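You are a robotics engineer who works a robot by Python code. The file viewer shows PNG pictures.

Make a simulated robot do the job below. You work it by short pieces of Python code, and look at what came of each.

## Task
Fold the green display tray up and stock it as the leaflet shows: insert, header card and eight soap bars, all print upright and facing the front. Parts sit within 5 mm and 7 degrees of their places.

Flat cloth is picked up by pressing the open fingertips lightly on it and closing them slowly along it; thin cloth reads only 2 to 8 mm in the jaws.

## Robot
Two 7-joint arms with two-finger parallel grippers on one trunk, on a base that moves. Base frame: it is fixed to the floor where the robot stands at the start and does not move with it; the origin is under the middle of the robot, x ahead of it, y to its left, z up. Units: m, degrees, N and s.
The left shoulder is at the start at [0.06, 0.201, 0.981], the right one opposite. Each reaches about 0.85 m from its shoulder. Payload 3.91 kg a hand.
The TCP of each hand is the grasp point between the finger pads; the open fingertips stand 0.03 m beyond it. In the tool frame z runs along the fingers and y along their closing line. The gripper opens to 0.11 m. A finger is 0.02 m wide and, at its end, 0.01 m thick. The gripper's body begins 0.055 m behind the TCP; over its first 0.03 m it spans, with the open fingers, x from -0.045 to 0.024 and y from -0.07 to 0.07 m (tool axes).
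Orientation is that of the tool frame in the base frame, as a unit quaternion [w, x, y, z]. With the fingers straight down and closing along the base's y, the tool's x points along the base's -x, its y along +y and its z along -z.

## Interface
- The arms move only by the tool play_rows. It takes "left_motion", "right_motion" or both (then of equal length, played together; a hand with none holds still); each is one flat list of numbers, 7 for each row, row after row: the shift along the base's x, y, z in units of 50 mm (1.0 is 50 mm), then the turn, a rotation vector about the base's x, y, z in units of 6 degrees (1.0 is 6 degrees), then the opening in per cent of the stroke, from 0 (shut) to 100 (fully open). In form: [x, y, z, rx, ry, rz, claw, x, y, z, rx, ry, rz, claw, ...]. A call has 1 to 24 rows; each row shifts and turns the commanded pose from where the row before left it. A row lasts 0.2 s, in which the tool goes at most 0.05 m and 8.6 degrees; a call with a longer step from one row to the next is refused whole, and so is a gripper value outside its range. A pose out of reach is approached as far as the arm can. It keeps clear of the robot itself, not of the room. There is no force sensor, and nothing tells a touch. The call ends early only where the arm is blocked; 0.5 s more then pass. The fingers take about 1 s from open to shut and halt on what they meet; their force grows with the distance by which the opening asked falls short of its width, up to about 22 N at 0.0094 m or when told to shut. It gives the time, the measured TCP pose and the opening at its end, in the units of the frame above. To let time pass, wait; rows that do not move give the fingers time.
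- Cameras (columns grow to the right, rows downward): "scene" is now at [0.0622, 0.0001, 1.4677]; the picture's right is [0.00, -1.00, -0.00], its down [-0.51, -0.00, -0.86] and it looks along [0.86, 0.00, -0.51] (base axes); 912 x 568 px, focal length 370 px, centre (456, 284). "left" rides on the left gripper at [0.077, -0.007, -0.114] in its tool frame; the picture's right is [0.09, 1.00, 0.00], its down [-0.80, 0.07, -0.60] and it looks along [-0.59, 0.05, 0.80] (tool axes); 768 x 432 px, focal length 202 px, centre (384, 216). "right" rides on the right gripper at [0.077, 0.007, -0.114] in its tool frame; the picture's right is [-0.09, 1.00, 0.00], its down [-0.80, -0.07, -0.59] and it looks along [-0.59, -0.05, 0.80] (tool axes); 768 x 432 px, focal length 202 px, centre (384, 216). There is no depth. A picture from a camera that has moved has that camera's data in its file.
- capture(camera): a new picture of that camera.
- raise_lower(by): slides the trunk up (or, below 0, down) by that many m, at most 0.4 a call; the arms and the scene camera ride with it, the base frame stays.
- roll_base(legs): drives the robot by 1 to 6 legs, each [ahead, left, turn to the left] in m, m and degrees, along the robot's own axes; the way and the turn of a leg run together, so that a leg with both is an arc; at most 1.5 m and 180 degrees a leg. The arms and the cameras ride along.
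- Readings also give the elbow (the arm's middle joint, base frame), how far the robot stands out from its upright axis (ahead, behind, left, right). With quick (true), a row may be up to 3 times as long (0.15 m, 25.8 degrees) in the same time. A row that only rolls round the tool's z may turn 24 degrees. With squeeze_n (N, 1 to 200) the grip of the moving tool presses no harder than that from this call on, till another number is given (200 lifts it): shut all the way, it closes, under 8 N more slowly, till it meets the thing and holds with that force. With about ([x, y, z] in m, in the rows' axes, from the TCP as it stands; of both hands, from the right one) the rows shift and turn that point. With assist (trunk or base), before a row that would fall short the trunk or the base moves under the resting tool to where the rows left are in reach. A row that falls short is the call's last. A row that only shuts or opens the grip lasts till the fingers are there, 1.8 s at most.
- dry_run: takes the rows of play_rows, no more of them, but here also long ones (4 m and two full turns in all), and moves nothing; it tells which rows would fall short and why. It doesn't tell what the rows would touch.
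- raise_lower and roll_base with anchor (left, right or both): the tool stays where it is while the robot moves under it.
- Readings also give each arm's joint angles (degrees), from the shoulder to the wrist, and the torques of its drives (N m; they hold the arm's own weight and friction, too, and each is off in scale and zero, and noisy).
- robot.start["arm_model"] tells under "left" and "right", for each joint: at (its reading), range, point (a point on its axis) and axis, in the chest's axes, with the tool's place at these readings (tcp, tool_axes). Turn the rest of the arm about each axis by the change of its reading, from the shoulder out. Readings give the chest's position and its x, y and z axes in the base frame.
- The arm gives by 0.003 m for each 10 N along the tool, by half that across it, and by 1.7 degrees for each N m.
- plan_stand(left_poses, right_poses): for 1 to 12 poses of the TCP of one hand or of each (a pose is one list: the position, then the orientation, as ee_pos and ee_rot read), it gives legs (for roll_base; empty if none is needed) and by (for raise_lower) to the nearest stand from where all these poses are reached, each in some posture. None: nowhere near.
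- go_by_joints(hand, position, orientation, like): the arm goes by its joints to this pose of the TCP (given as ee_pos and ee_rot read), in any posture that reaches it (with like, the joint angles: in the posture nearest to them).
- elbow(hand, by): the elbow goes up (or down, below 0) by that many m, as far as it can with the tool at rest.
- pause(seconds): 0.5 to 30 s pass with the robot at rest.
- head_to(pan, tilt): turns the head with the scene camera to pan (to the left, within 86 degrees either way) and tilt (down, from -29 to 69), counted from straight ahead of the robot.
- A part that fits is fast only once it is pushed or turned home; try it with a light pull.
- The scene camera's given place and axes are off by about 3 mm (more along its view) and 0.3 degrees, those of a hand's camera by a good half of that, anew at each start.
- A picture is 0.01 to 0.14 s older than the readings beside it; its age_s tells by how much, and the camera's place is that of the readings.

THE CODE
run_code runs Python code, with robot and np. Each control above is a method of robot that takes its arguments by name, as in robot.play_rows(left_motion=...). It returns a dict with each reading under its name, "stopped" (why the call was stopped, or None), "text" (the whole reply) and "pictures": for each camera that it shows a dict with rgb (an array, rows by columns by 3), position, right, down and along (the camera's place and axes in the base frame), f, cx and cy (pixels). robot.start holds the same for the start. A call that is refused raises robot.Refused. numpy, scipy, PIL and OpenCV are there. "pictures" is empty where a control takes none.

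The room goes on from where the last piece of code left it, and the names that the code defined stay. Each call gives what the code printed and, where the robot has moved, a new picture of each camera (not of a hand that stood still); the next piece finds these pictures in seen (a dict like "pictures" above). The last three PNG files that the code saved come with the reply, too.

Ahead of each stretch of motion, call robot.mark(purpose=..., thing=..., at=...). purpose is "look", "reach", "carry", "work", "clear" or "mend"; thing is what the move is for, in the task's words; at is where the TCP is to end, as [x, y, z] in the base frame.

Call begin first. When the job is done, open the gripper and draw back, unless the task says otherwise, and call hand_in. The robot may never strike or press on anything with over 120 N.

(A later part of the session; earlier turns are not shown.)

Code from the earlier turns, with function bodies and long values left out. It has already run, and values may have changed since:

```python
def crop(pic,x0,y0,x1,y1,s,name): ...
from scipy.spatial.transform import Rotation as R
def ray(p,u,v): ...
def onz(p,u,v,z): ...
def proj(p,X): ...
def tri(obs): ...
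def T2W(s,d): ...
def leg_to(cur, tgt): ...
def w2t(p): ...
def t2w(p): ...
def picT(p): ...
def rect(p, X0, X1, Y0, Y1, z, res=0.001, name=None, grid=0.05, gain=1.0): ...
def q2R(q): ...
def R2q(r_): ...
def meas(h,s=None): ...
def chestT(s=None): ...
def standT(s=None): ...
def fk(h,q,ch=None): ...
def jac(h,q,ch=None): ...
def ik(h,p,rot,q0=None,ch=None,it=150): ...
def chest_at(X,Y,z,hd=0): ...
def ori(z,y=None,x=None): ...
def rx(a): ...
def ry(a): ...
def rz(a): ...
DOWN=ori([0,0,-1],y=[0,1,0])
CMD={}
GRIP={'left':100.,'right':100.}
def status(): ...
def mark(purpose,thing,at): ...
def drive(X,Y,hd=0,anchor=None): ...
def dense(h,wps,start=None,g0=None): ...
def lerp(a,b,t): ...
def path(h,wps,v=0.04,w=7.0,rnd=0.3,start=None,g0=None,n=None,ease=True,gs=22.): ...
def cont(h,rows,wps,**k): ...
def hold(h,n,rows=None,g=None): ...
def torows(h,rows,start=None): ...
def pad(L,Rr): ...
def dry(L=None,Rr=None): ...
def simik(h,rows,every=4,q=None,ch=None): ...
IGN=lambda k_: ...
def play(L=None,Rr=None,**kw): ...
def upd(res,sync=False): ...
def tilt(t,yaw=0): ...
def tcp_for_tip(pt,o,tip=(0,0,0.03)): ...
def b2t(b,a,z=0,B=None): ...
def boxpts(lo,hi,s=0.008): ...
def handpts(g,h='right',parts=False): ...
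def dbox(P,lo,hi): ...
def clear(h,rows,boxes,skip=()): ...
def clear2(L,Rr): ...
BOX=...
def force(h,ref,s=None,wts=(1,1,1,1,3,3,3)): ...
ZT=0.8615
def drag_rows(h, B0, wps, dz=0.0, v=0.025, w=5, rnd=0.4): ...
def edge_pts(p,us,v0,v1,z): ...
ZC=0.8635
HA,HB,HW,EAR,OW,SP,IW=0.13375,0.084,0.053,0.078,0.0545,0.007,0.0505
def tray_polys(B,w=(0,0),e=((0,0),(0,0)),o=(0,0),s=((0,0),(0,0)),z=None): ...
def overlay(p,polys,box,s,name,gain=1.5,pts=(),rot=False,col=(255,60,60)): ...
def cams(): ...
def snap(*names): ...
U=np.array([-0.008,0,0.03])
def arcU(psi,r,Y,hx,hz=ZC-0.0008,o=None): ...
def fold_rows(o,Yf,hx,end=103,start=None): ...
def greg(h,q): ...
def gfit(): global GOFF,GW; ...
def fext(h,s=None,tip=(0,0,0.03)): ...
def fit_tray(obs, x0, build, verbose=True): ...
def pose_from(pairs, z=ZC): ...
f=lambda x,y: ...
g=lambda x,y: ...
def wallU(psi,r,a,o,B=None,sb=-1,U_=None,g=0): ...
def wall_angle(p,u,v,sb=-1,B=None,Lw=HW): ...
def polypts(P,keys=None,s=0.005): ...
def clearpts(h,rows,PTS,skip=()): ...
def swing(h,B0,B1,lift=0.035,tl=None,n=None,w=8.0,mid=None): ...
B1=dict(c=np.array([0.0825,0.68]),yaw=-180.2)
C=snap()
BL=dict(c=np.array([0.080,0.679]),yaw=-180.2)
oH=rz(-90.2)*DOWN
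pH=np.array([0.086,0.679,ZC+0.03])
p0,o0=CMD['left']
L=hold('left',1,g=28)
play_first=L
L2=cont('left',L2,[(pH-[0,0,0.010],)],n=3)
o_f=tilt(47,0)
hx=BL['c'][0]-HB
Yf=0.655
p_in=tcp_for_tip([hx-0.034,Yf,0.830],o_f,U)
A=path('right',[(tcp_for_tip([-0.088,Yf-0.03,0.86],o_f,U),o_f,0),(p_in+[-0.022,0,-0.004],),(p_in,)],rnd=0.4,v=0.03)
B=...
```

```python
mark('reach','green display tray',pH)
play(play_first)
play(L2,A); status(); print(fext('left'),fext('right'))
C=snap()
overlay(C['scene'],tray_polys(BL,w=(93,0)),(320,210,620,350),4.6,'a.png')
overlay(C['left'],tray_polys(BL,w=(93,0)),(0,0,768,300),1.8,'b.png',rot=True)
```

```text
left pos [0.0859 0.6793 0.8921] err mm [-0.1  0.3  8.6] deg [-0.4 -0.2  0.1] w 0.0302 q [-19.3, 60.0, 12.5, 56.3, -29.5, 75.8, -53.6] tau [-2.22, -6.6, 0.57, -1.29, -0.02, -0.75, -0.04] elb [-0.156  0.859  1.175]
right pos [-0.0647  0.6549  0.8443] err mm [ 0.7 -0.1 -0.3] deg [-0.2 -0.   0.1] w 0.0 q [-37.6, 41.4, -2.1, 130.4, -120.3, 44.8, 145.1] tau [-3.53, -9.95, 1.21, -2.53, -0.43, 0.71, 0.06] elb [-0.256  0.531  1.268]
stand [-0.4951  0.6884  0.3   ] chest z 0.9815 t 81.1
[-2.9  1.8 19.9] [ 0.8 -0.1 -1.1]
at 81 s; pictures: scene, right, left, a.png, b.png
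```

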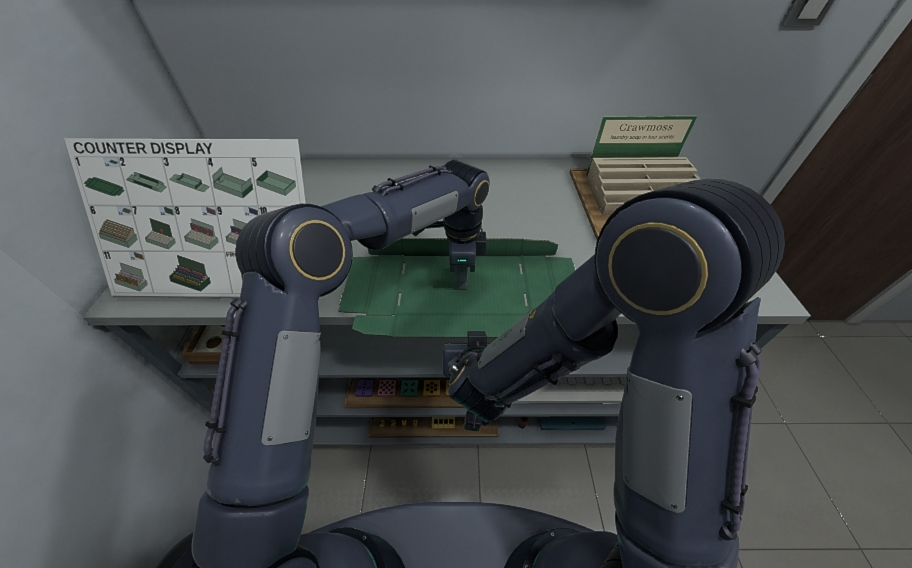

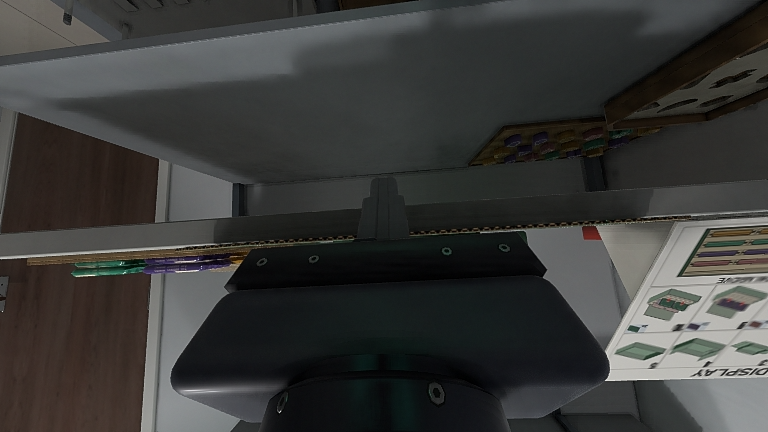

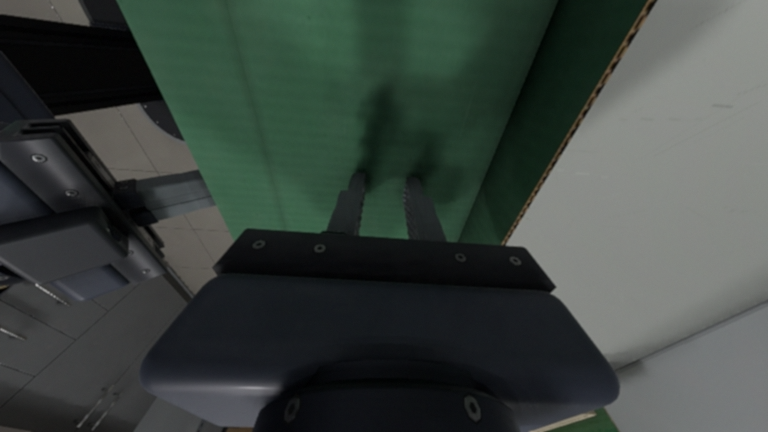

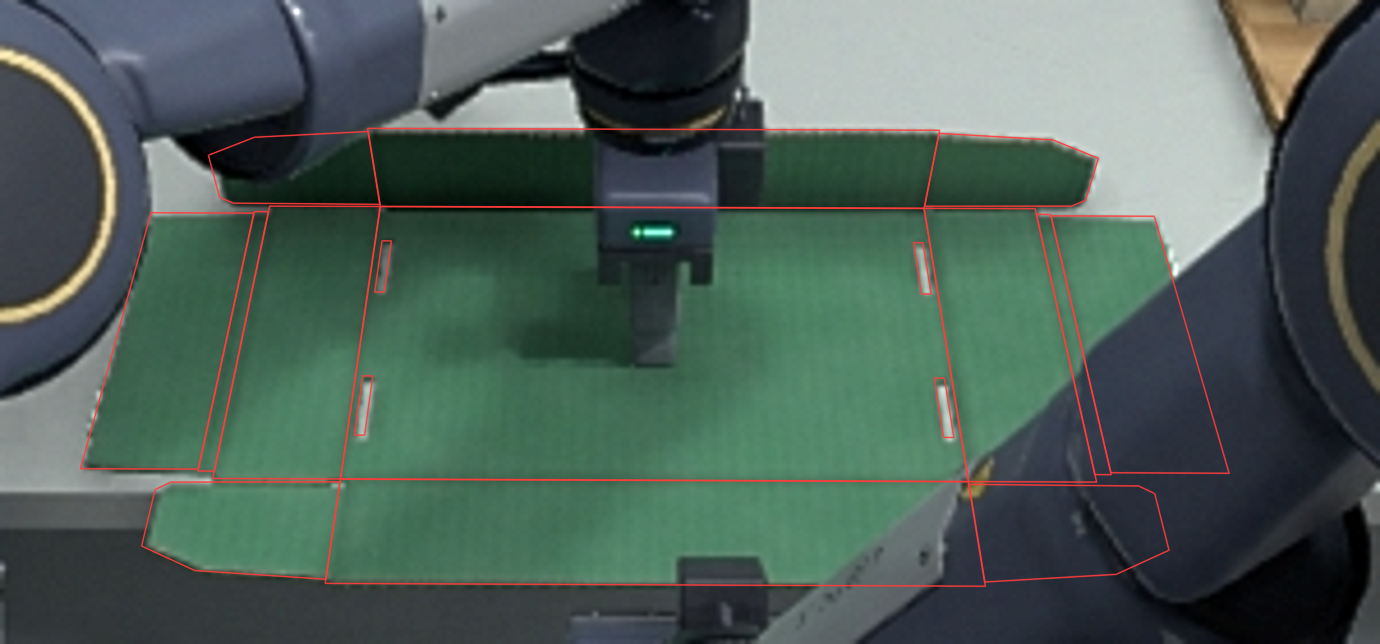

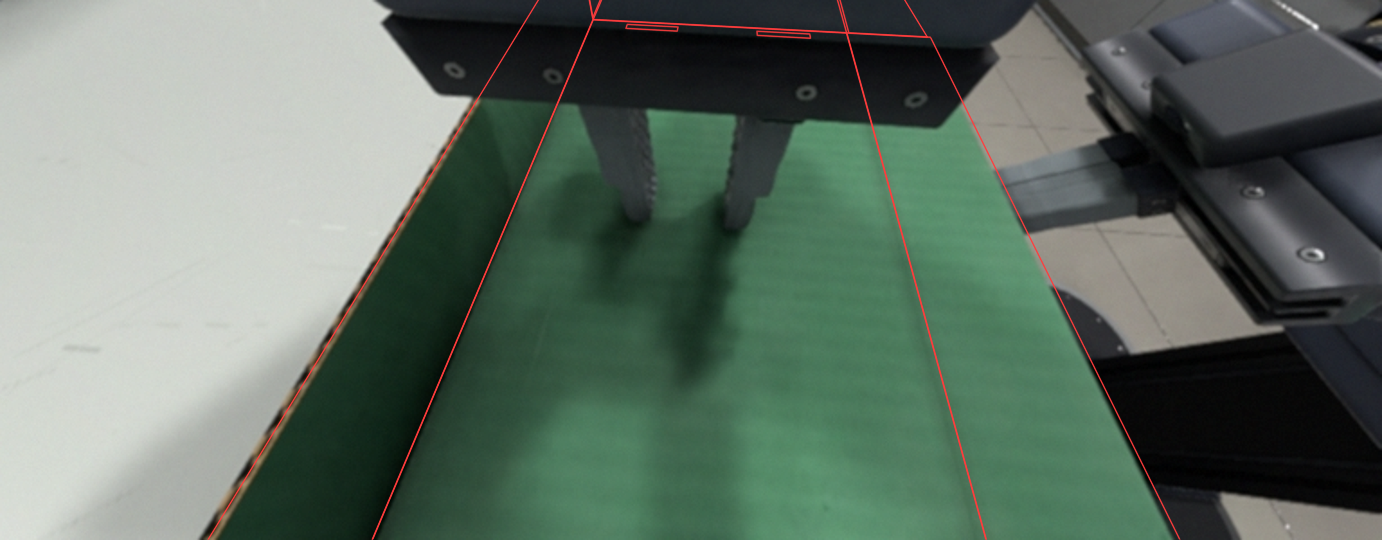

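```python
mark('work','green display tray',B[-1][0])
play(Rr=B); status(); print(fext('left'),fext('right'))
C=snap('left'); overlay(C['left'],tray_polys(BL,w=(93,133)),(0,0,768,300),1.8,'a.png',rot=True)
Rr=path('right',[wallU(115,0.047,0.024,o_f,sb=1),wallU(95,0.049,0.024,o_f,sb=1),wallU(70,0.06,0.035,o_f,sb=1)],v=0.02)
play(Rr=Rr)
C=snap()
overlay(C['left'],tray_polys(BL,w=(93,89)),(0,0,768,300),1.8,'b.png',rot=True)
```

```text
left pos [0.0866 0.6779 0.8928] err mm [ 0.6 -1.1  9.3] deg [-0.3 -0.2  0.2] w 0.0302 q [-19.3, 60.1, 12.5, 56.0, -29.4, 75.8, -53.5] tau [-2.7, -7.04, 0.81, -0.49, 0.16, 0.07, -0.09] elb [-0.157  0.86   1.174]
right pos [0.0006 0.6564 0.9126] err mm [-1.8  1.2  4.2] deg [-0.1 -0.6  0.1] w 0.0 q [-37.1, 33.5, -5.5, 117.9, -101.8, 34.8, 117.2] tau [-2.32, -7.94, 0.2, -5.3, -0.49, 0.5, 0.06] elb [-0.282  0.499  1.284]
stand [-0.4951  0.6884  0.2   ] chest z 0.9808 t 84.6
[ 0.5  0.6 18.2] [-6.4 -0.2  4.9]
at 86 s; pictures: scene, right, a.png, b.png
```

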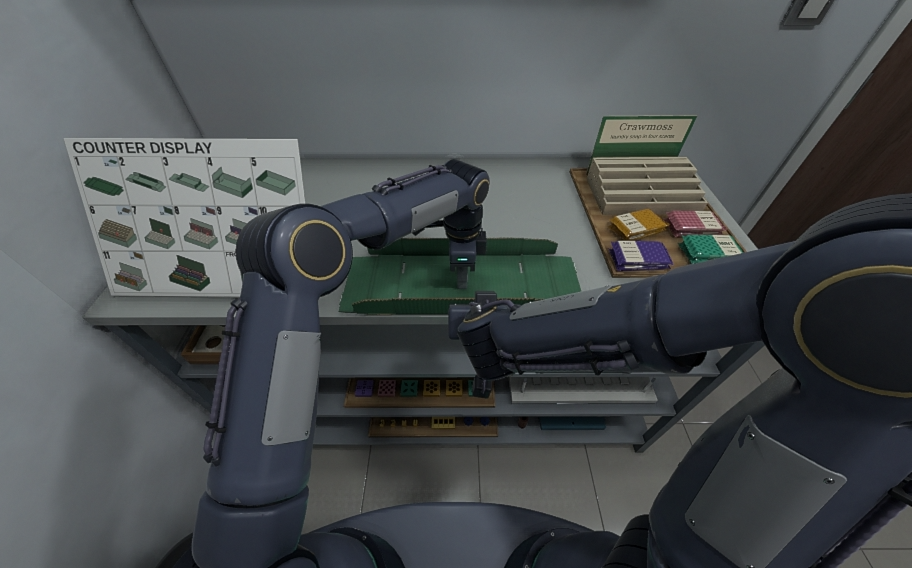

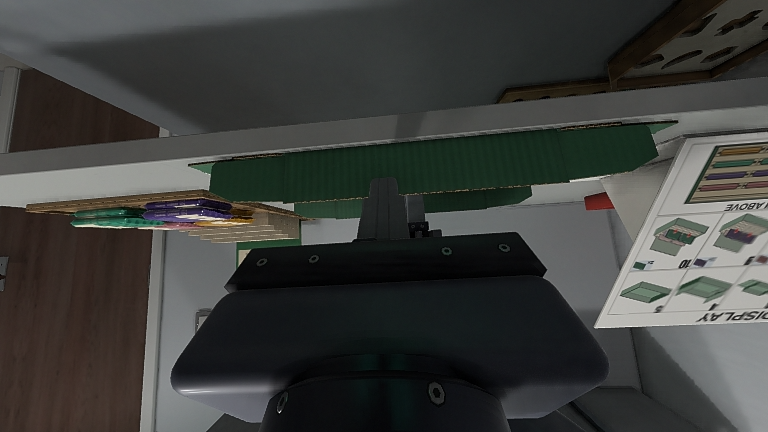

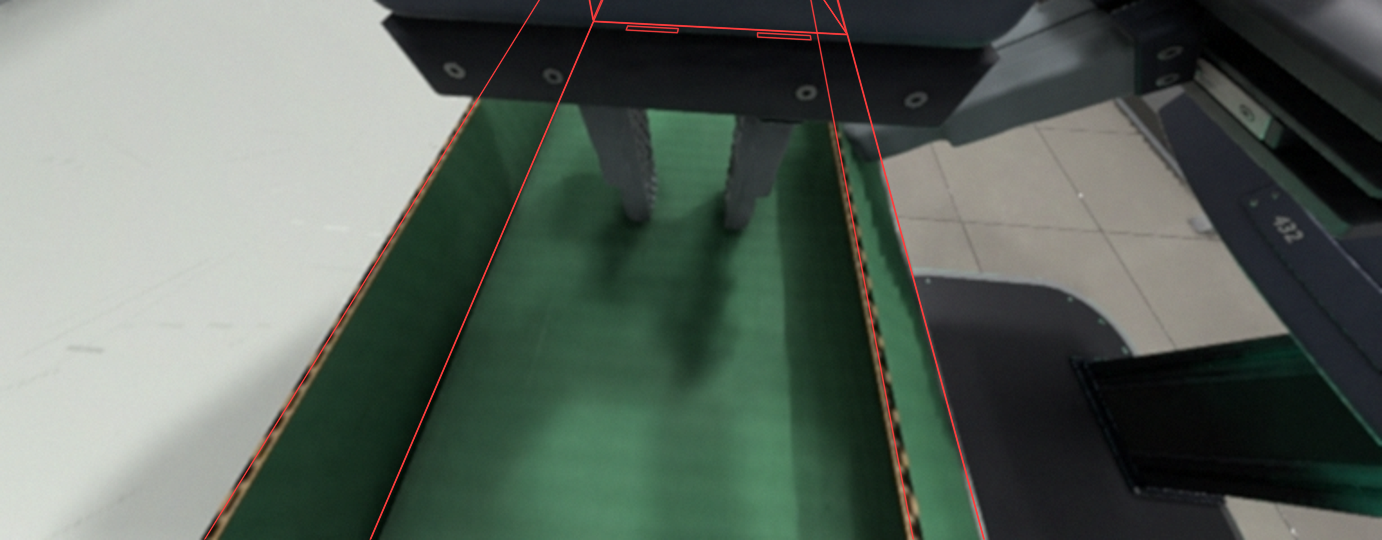

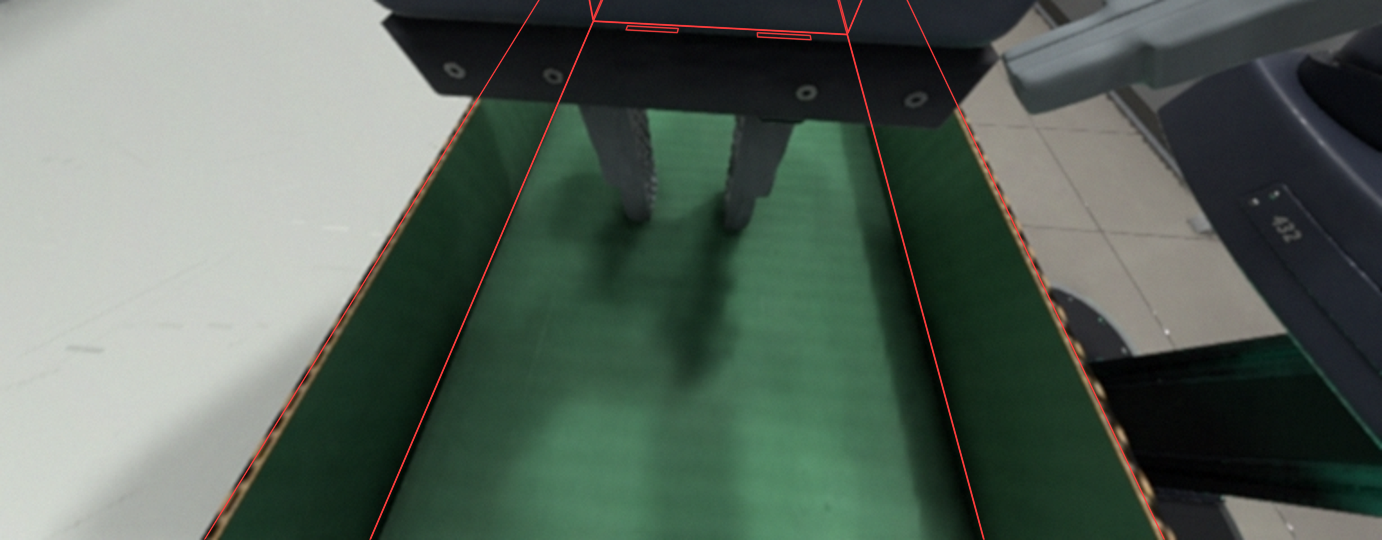

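```python
pH2=np.array([0.088,0.716,ZC+0.03])
L=path('left',[([0.086,0.685,ZC+0.03+0.008],),(pH2+[0,-0.005,0.008],),(pH2-[0,0,0.007],)],v=0.015,rnd=0.3)
L=hold('left',1,L)
L=cont('left',L,[(pH2+[-0.032,0,-0.007],)],n=4)
L=cont('left',L,[(pH2+[-0.032,0,-0.010],)],n=1)
B2=dict(c=np.array([0.048,0.679]),yaw=-180.2)
EA,EB=0.1315,0.0835
def earP(th,sb,sa,B=None,r=0.055,zt=0.025,gap=0.0,o=DOWN):
    B=B or BL; t=np.radians(th)
    d=np.array([-sb*np.sin(t),sa*np.cos(t),0]); nn=np.array([sb*np.cos(t),sa*np.sin(t),0])
    Rb=rz(B['yaw']); nw=Rb.apply(nn); ax=o.as_matrix()
    cx=np.clip(-(nw@ax[:,0])*6,-1,1); cy=np.clip(-(nw@ax[:,1])*6,-1,1)
    corner=ax[:,0]*0.01*cx+ax[:,1]*0.01*cy
    c=b2t(sb*EB,sa*EA,0.002+zt,B)+Rb.apply(d)*r+nw*(0.0008+gap)
    return (c-corner-o.apply([0,0,0.03]),o,0)
e0=earP(0,1,1,B2,gap=0.018)
Rr=path('right',[([-0.095,0.56,0.945],lerp((0,CMD['right'][1],0),(0,DOWN,0),0.5)[1]),(e0[0]+[-0.012,0,0.005],DOWN),e0],v=0.025,w=6)
print(len(L),len(Rr)); clear2(L,Rr); dry(L,Rr); clearpts('right',Rr,polypts(tray_polys(B2,w=(93,89)),None,0.004))
mark('reach','green display tray',e0[0])
play(L,Rr); status(); print(fext('left'),fext('right'))
BL=dict(B2); C=snap()
overlay(C['scene'],tray_polys(BL,w=(93,89)),(320,220,620,360),4.6,'a.png')
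overlay(C['right'],tray_polys(BL,w=(93,89)),(200,30,700,280),2.8,'c.png',rot=True,gain=2)
```

```text
11 10
hand-hand (0.0513, 0, array([-0.037, -0.07 , -0.055]), array([-0.01,  0.01,  0.03]))
dry 11 rows: every row is in reach
fing [1, 5, 16, 27, 33, 34, 33, 31, 28, 18]
{'fing': (np.float64(0.0009), 0), 'body': (np.float64(0.0571), 9), 'wrist': (np.float64(0.1229), 9), 'cam': (np.float64(0.1474), 9)}
left pos [0.0582 0.7159 0.893 ] err mm [ 2.2 -0.1  9.5] deg [-0.3 -0.4  0.1] w 0.0291 q [-16.2, 51.9, 12.2, 69.8, -29.6, 70.0, -52.9] tau [-2.88, -4.9, 1.26, 1.02, 0.77, 0.68, -0.08] elb [-0.182  0.895  1.202]
right pos [-0.0648  0.4918  0.9195] err mm [ 0.2 -1.3  1. ] deg [-0.1 -0.1  0. ] w 0.0 q [-9.7, 20.3, -2.0, 105.7, -22.8, 58.8, 20.7] tau [-4.12, -9.14, 1.77, -5.31, -0.1, -0.1, 0.06] elb [-0.318  0.4    1.286]
stand [-0.495   0.6885  0.3   ] chest z 0.9803 t 88.4
[ 4.1  1.2 19.7] [-0.7  0.  -0.3]
at 88 s; pictures: scene, right, left, a.png, c.png
```

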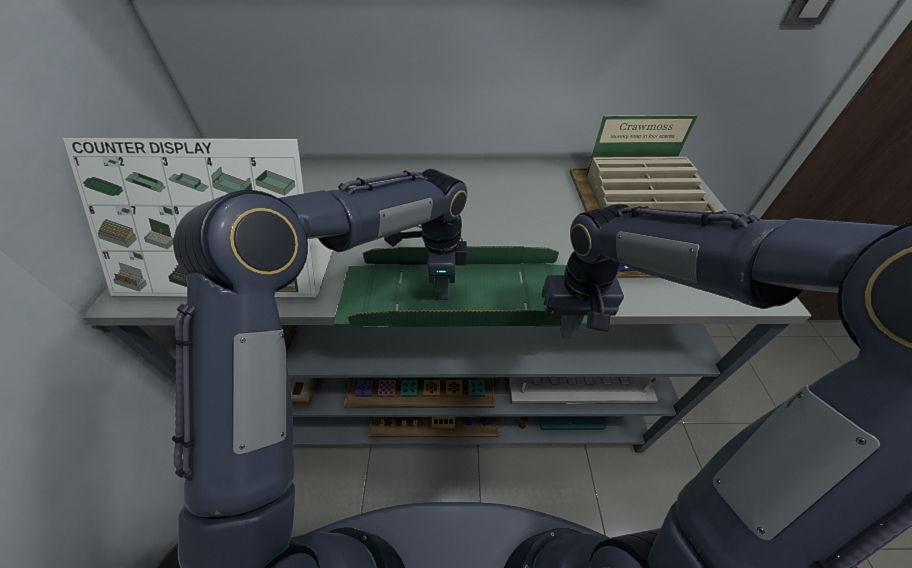

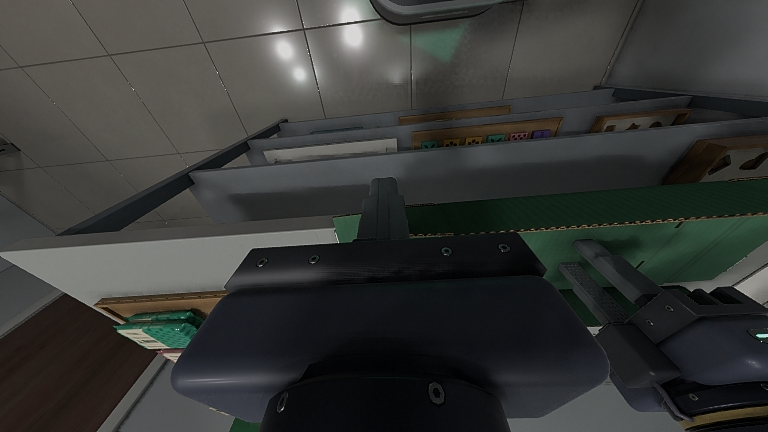

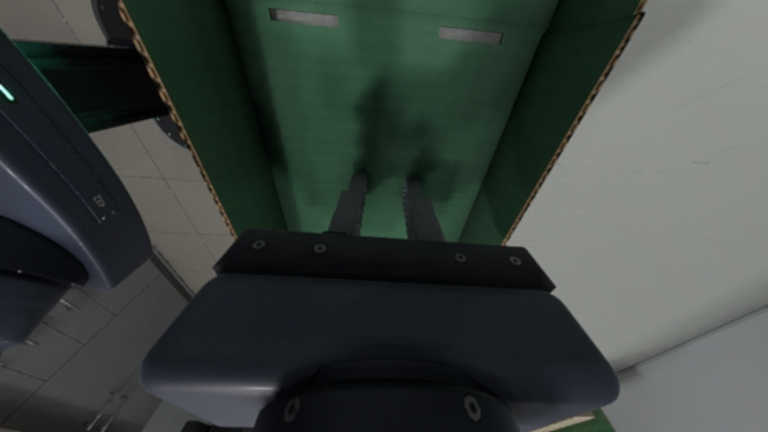

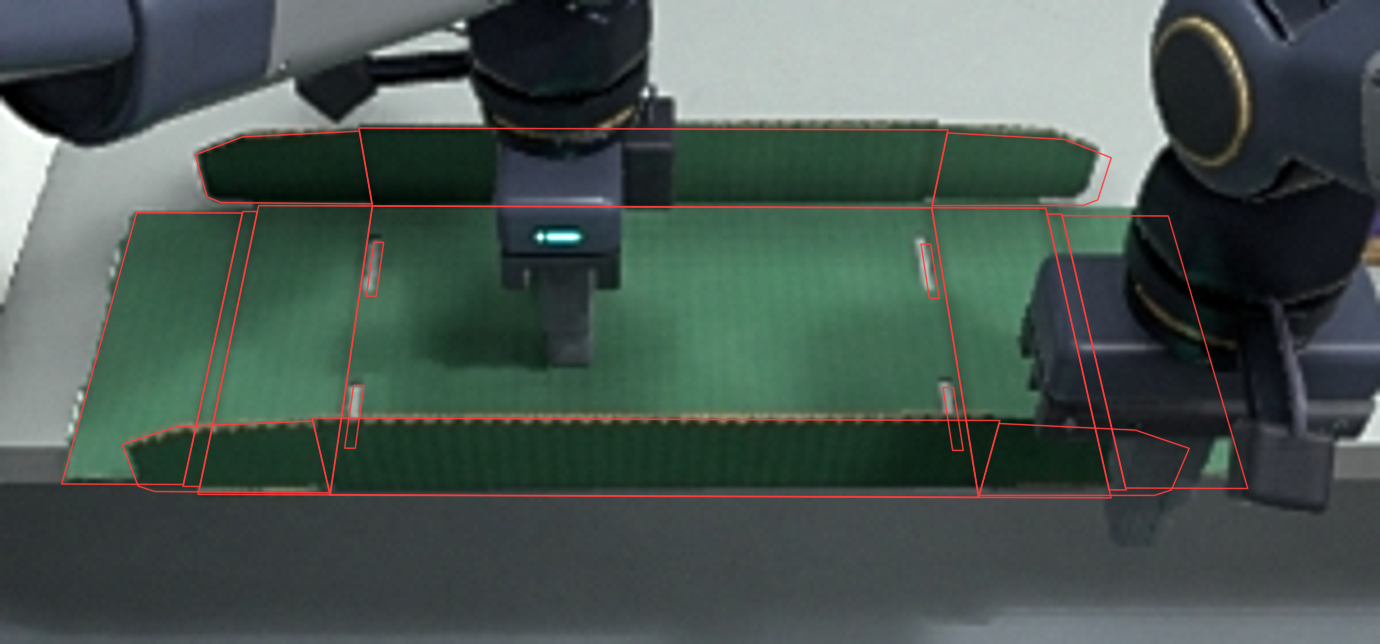

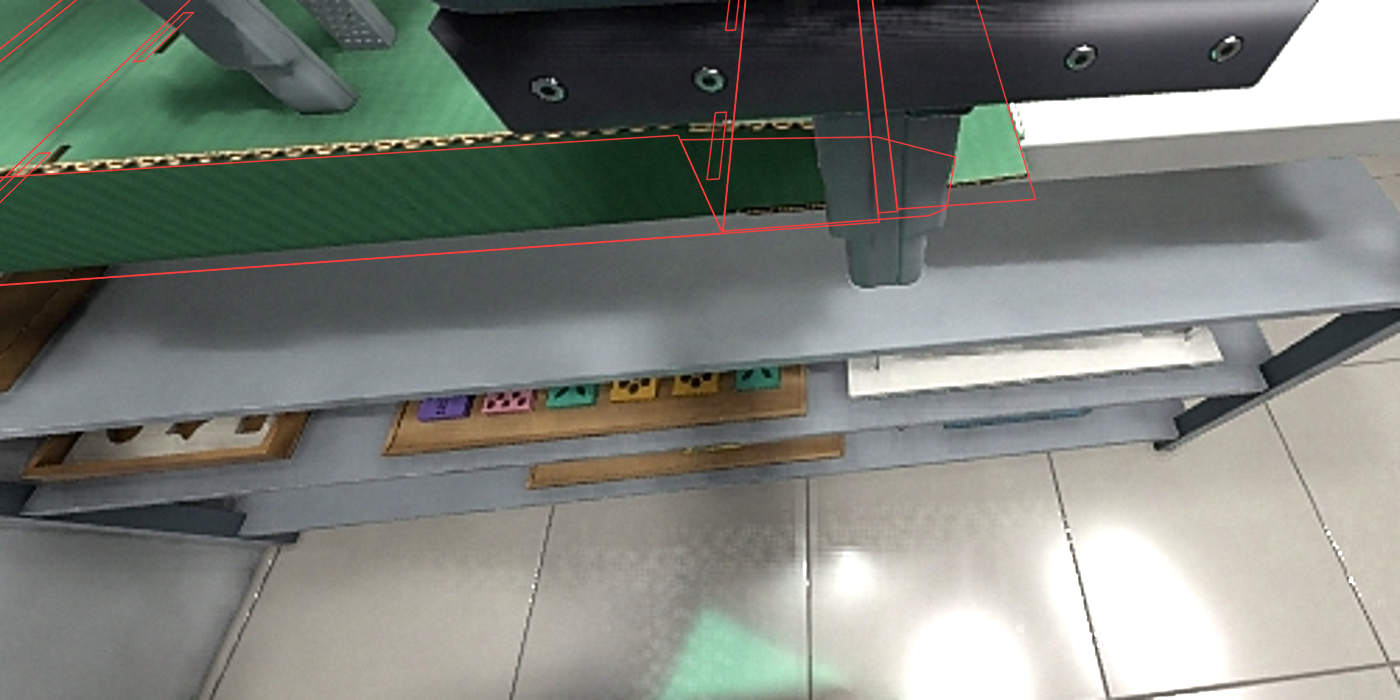

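```python
g=lambda x,y:(320+x/4.6,220+y/4.6)
print(pose_from([(C['left'],271,14,(0.060,-0.1283)),(C['left'],339,21,(0.026,-0.1283)),(C['left'],439,33,(-0.026,-0.1283)),(C['left'],501,39,(-0.060,-0.1283))]))
print(pose_from([(C['scene'],*g(373,266),(-0.043,-0.1283)),(C['scene'],*g(925,265),(-0.043,0.1283))]))
BL=dict(c=np.array([0.0515,0.681]),yaw=-180.0)
Rr=path('right',[earP(a,1,1) for a in (0,15,30,45,60,75,90,105,120,135)],v=0.014,rnd=0.4)
clear2(None,Rr)
mark('work','green display tray',Rr[-1][0])
play(Rr=Rr); status(); print(fext('left'),fext('right'))
C=snap()
overlay(C['right'],tray_polys(BL,w=(93,89),e=((0,0),(0,135))),(200,0,700,250),2.8,'c.png',rot=True,gain=2)
overlay(C['scene'],tray_polys(BL,w=(93,89),e=((0,0),(0,135))),(420,220,620,360),6,'a.png')
```

```text
res mm [[-0.1, 0.0], [0.0, -0.1], [-0.1, 0.2], [0.2, -0.1]]
{'c': array([0.0519, 0.681 ]), 'yaw': np.float64(-179.68207926633949)}
res mm [[-0.0, 0.4], [0.0, -0.4]]
{'c': array([0.0507, 0.6802]), 'yaw': np.float64(-179.80063371546922)}
hand-hand (0.0232, 12, array([-0.045,  0.006, -0.105]), array([-0.045,  0.07 , -0.07 ]))
left pos [0.0581 0.7159 0.8929] err mm [ 2.1 -0.1  9.4] deg [-0.3 -0.3  0.2] w 0.029 q [-16.2, 51.9, 12.2, 69.7, -29.6, 70.1, -52.9] tau [-2.9, -5.7, 1.15, 1.14, 0.74, 0.59, -0.06] elb [-0.181  0.894  1.203]
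right pos [0.0181 0.5787 0.9195] err mm [0.6 0.8 1. ] deg [-0.2 -0.3  0. ] w 0.0 q [-16.9, 36.9, -0.6, 85.2, -21.3, 65.1, 26.8] tau [-4.89, -12.33, 2.56, -5.79, 0.26, 0.02, 0.0] elb [-0.24   0.452  1.257]
stand [-0.4951  0.6884  0.2   ] chest z 0.9802 t 91.5
[ 3.9  1.  18.7] [ 0.2 -1.  -0.1]
at 91 s; pictures: scene, right, c.png, a.png
```

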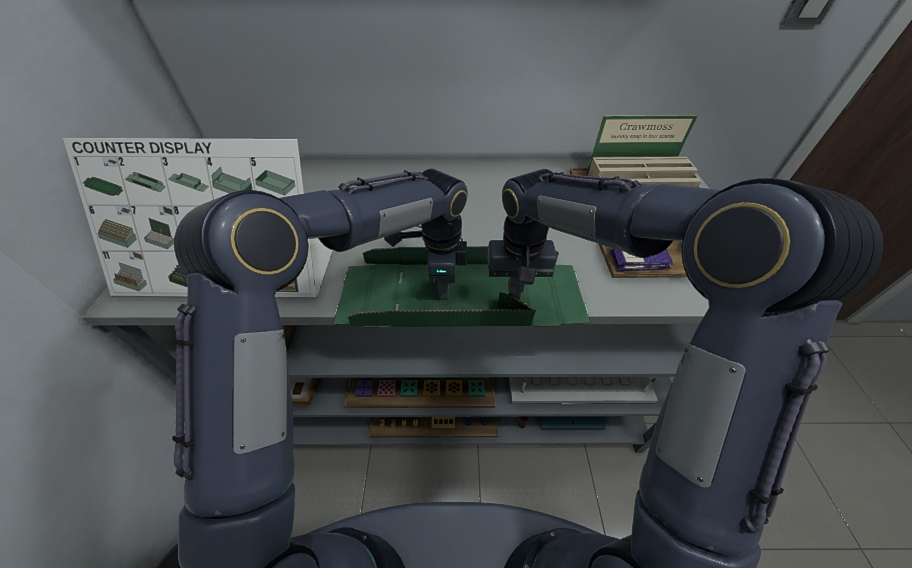

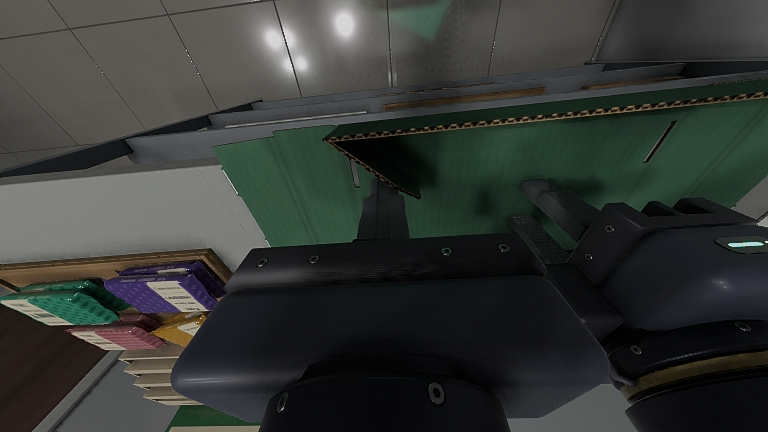

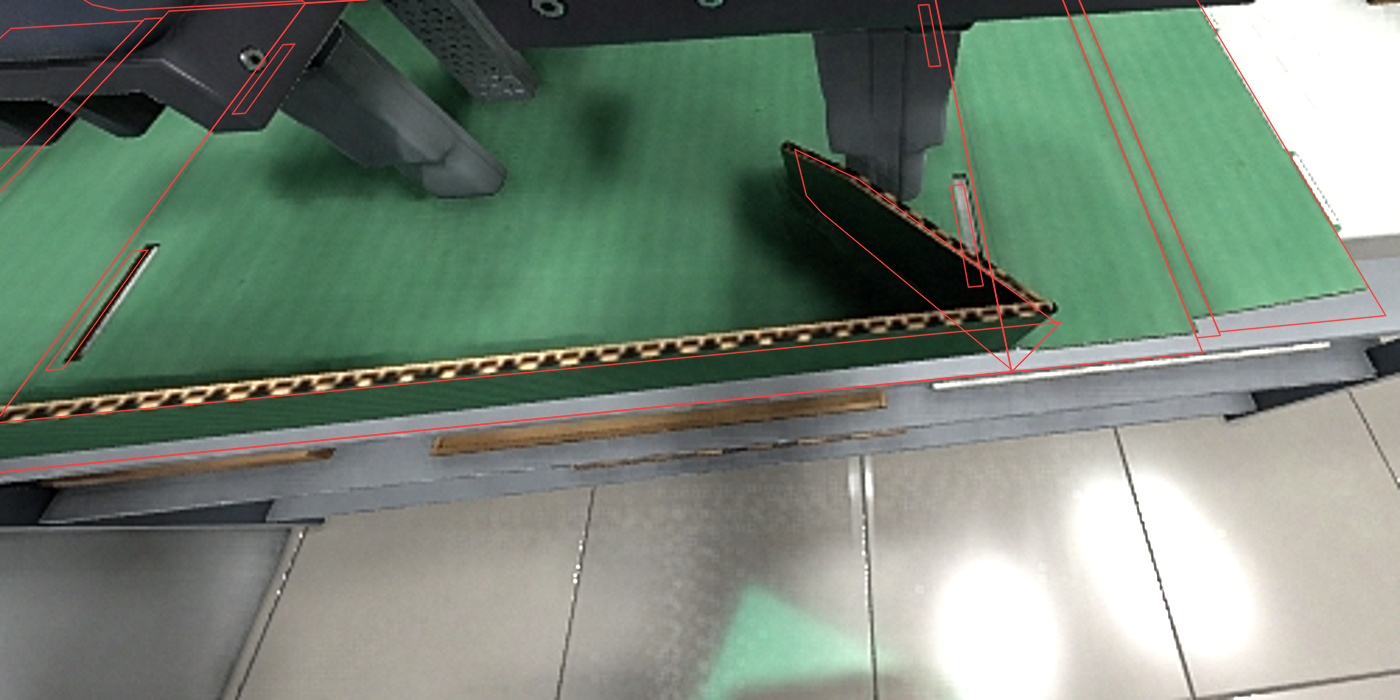

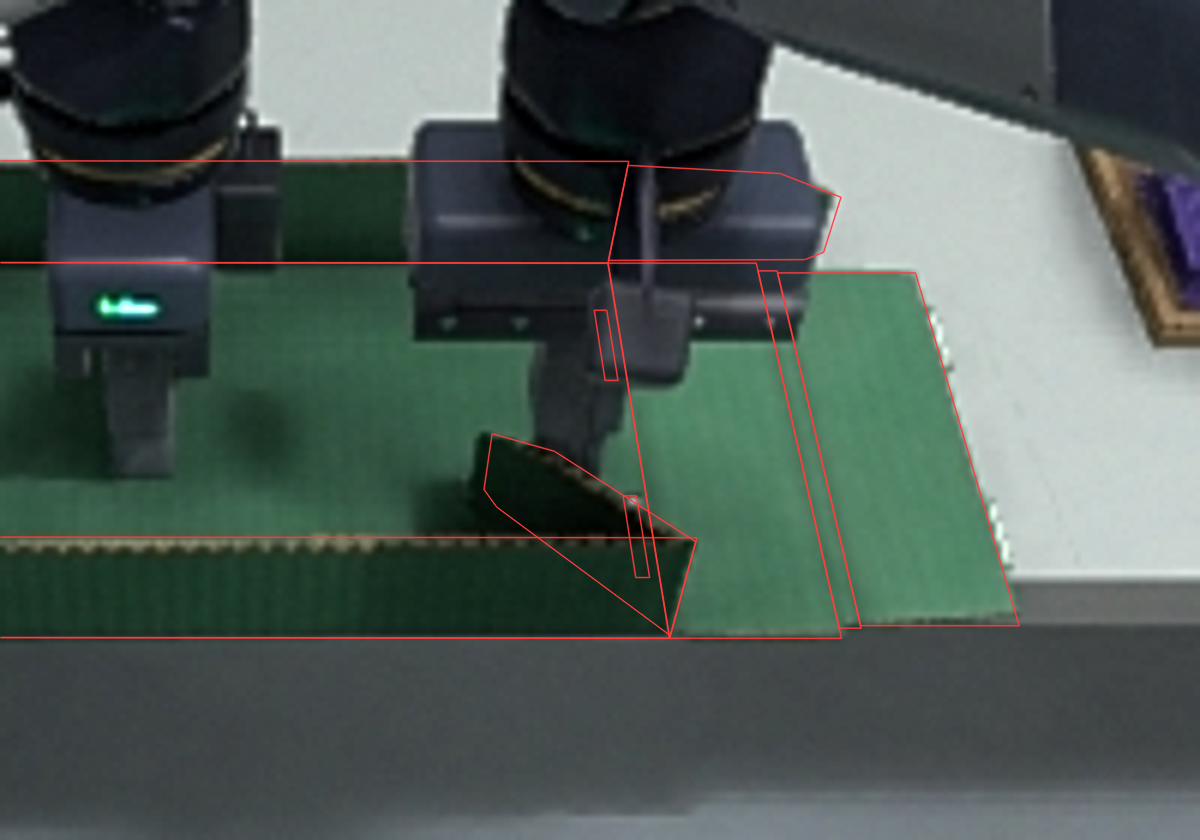

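```python
Rr=path('right',[earP(a,1,1,r=r_) for a,r_ in ((118,0.056),(100,0.06),(75,0.075))],v=0.02,rnd=0.4)
play(Rr=Rr)
C=snap()
overlay(C['right'],tray_polys(BL,w=(93,89),e=((0,0),(0,92))),(250,0,650,250),3.4,'c.png',rot=True,gain=2)
overlay(C['scene'],tray_polys(BL,w=(93,89),e=((0,0),(0,92))),(470,240,620,340),8,'a.png')
```

```text
at 93 s; pictures: scene, right, c.png, a.png
```

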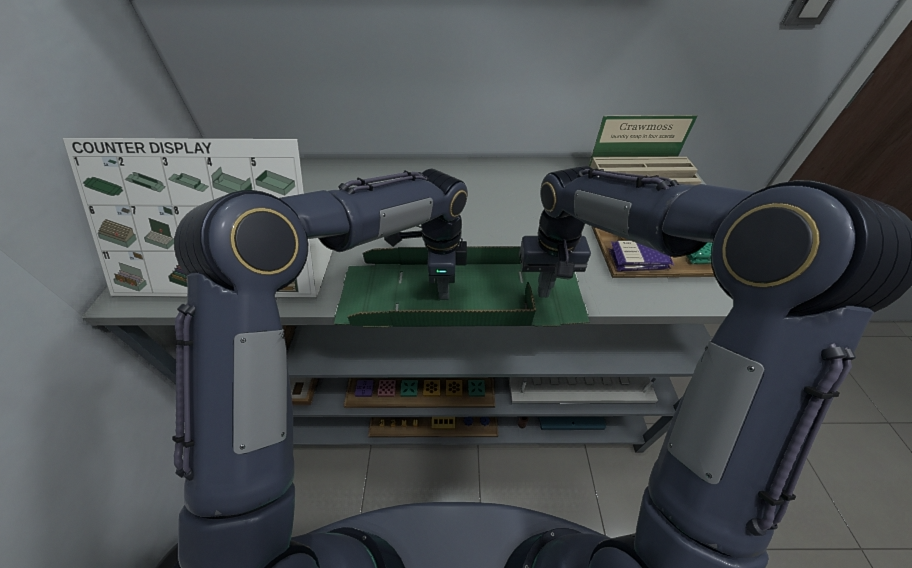

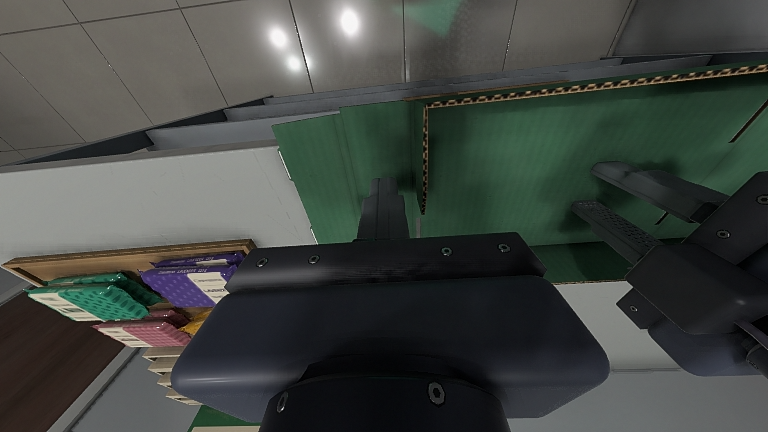

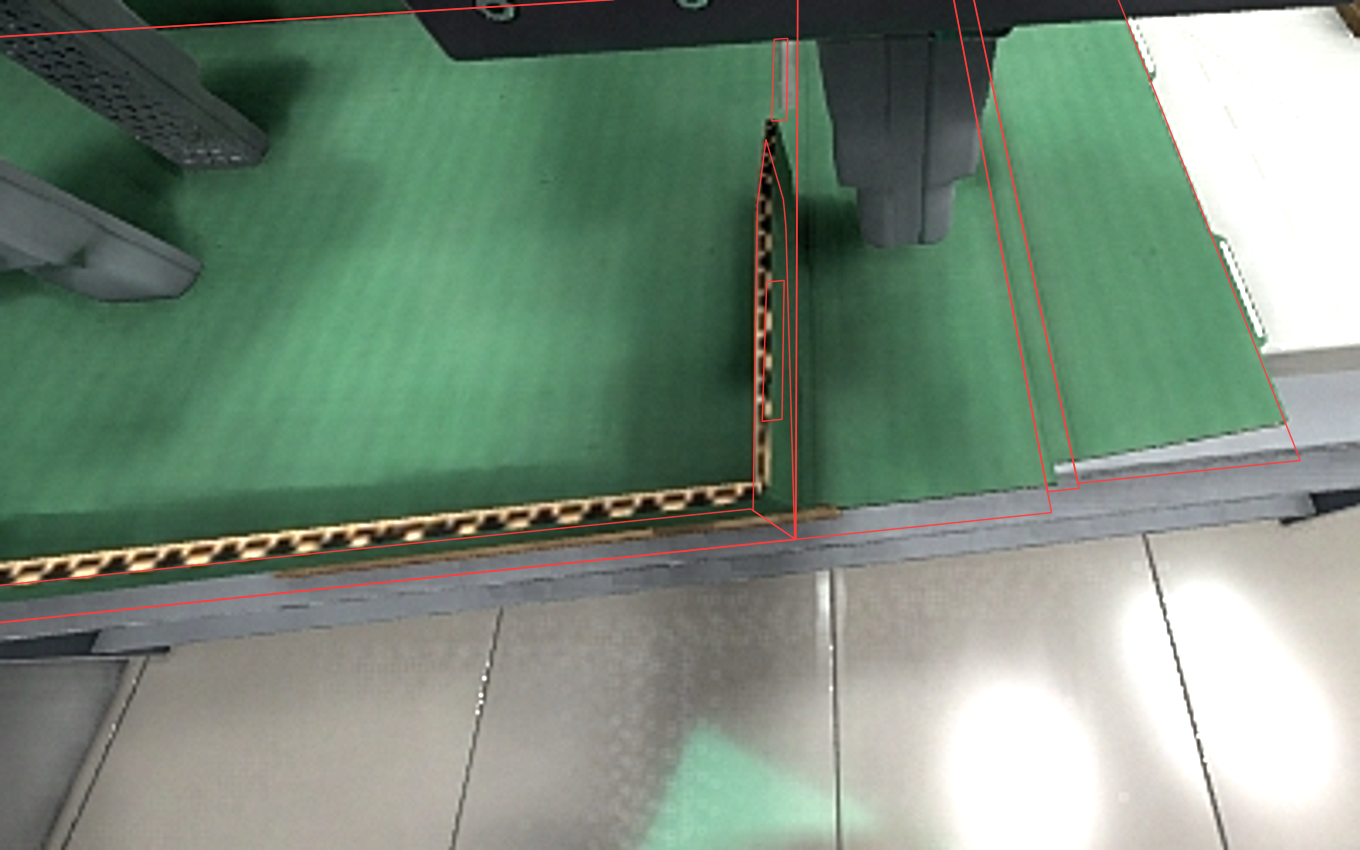

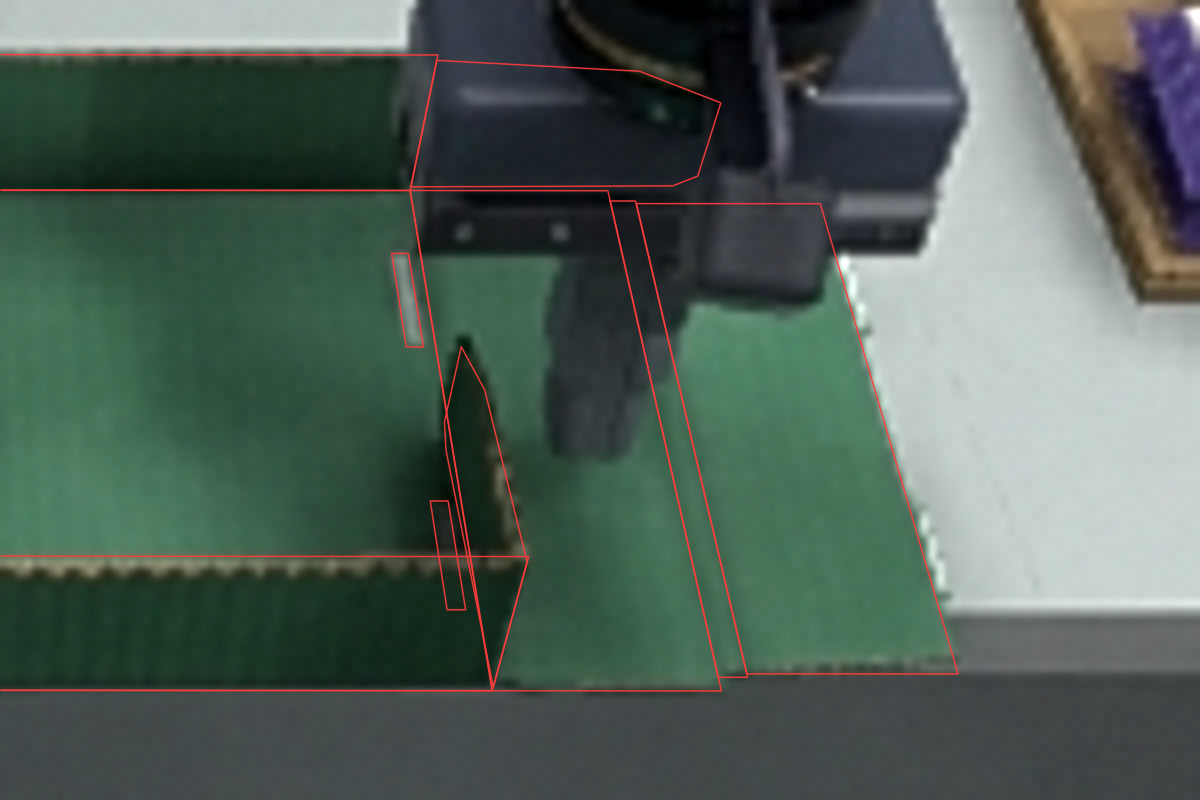

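```python
e0=earP(0,-1,1,gap=0.012)
A=path('right',[([0.095,0.50,0.965],),(e0[0]+[-0.004,0,0.045],),e0],v=0.03,rnd=0.35)
clearpts('right',A,polypts(tray_polys(BL,w=(93,89),e=((0,0),(0,92))),None,0.004))
B=path('right',[earP(a,-1,1) for a in (0,15,30,45,60,75,90,105,120,134)],v=0.014,rnd=0.4,start=A[-1][:2],g0=0)
clear2(None,A+B); dry(Rr=A+B)
mark('work','green display tray',B[-1][0])
play(Rr=A+B); status(); print(fext('left'),fext('right'))
C=snap('right')
overlay(C['right'],tray_polys(BL,w=(93,89),e=((0,134),(0,92))),(250,0,650,250),3.4,'b.png',rot=True,gain=2)
Rr=path('right',[earP(a,-1,1,r=r_) for a,r_ in ((118,0.056),(100,0.06),(75,0.075))],v=0.02,rnd=0.4)
play(Rr=Rr)
C=snap()
overlay(C['right'],tray_polys(BL,w=(93,89),e=((0,92),(0,92))),(250,0,650,250),3.4,'c.png',rot=True,gain=2)
overlay(C['scene'],tray_polys(BL,w=(93,89),e=((0,92),(0,92))),(470,240,620,340),8,'a.png')
```

```text
fing [23, 36, 37, 23, 21, 13, 14]
{'fing': (np.float64(0.0131), 5), 'body': (np.float64(0.0571), 6), 'wrist': (np.float64(0.1228), 6), 'cam': (np.float64(0.1189), 0)}
hand-hand (0.0237, 18, array([-0.045,  0.065, -0.105]), array([-0.037,  0.07 , -0.07 ]))
dry 19 rows: every row is in reach
left pos [0.058  0.7158 0.8929] err mm [ 2.  -0.2  9.4] deg [-0.3 -0.3  0.2] w 0.029 q [-16.2, 51.9, 12.2, 69.8, -29.6, 70.1, -52.9] tau [-2.71, -5.19, 1.28, 0.87, 0.67, 0.54, -0.05] elb [-0.18   0.895  1.204]
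right pos [0.0836 0.5764 0.9187] err mm [-1.3 -0.7  0.2] deg [-0.2 -0.3  0. ] w 0.0 q [-15.2, 46.8, -1.6, 67.1, -19.5, 72.0, 21.2] tau [-5.57, -15.12, 1.71, -6.05, -0.03, -0.16, -0.03] elb [-0.194  0.471  1.222]
stand [-0.4951  0.6884  0.2   ] chest z 0.9802 t 97.3
[ 3.4  1.1 19.5] [-0.9 -0.1 -0.1]
at 99 s; pictures: scene, right, b.png, c.png, a.png
```

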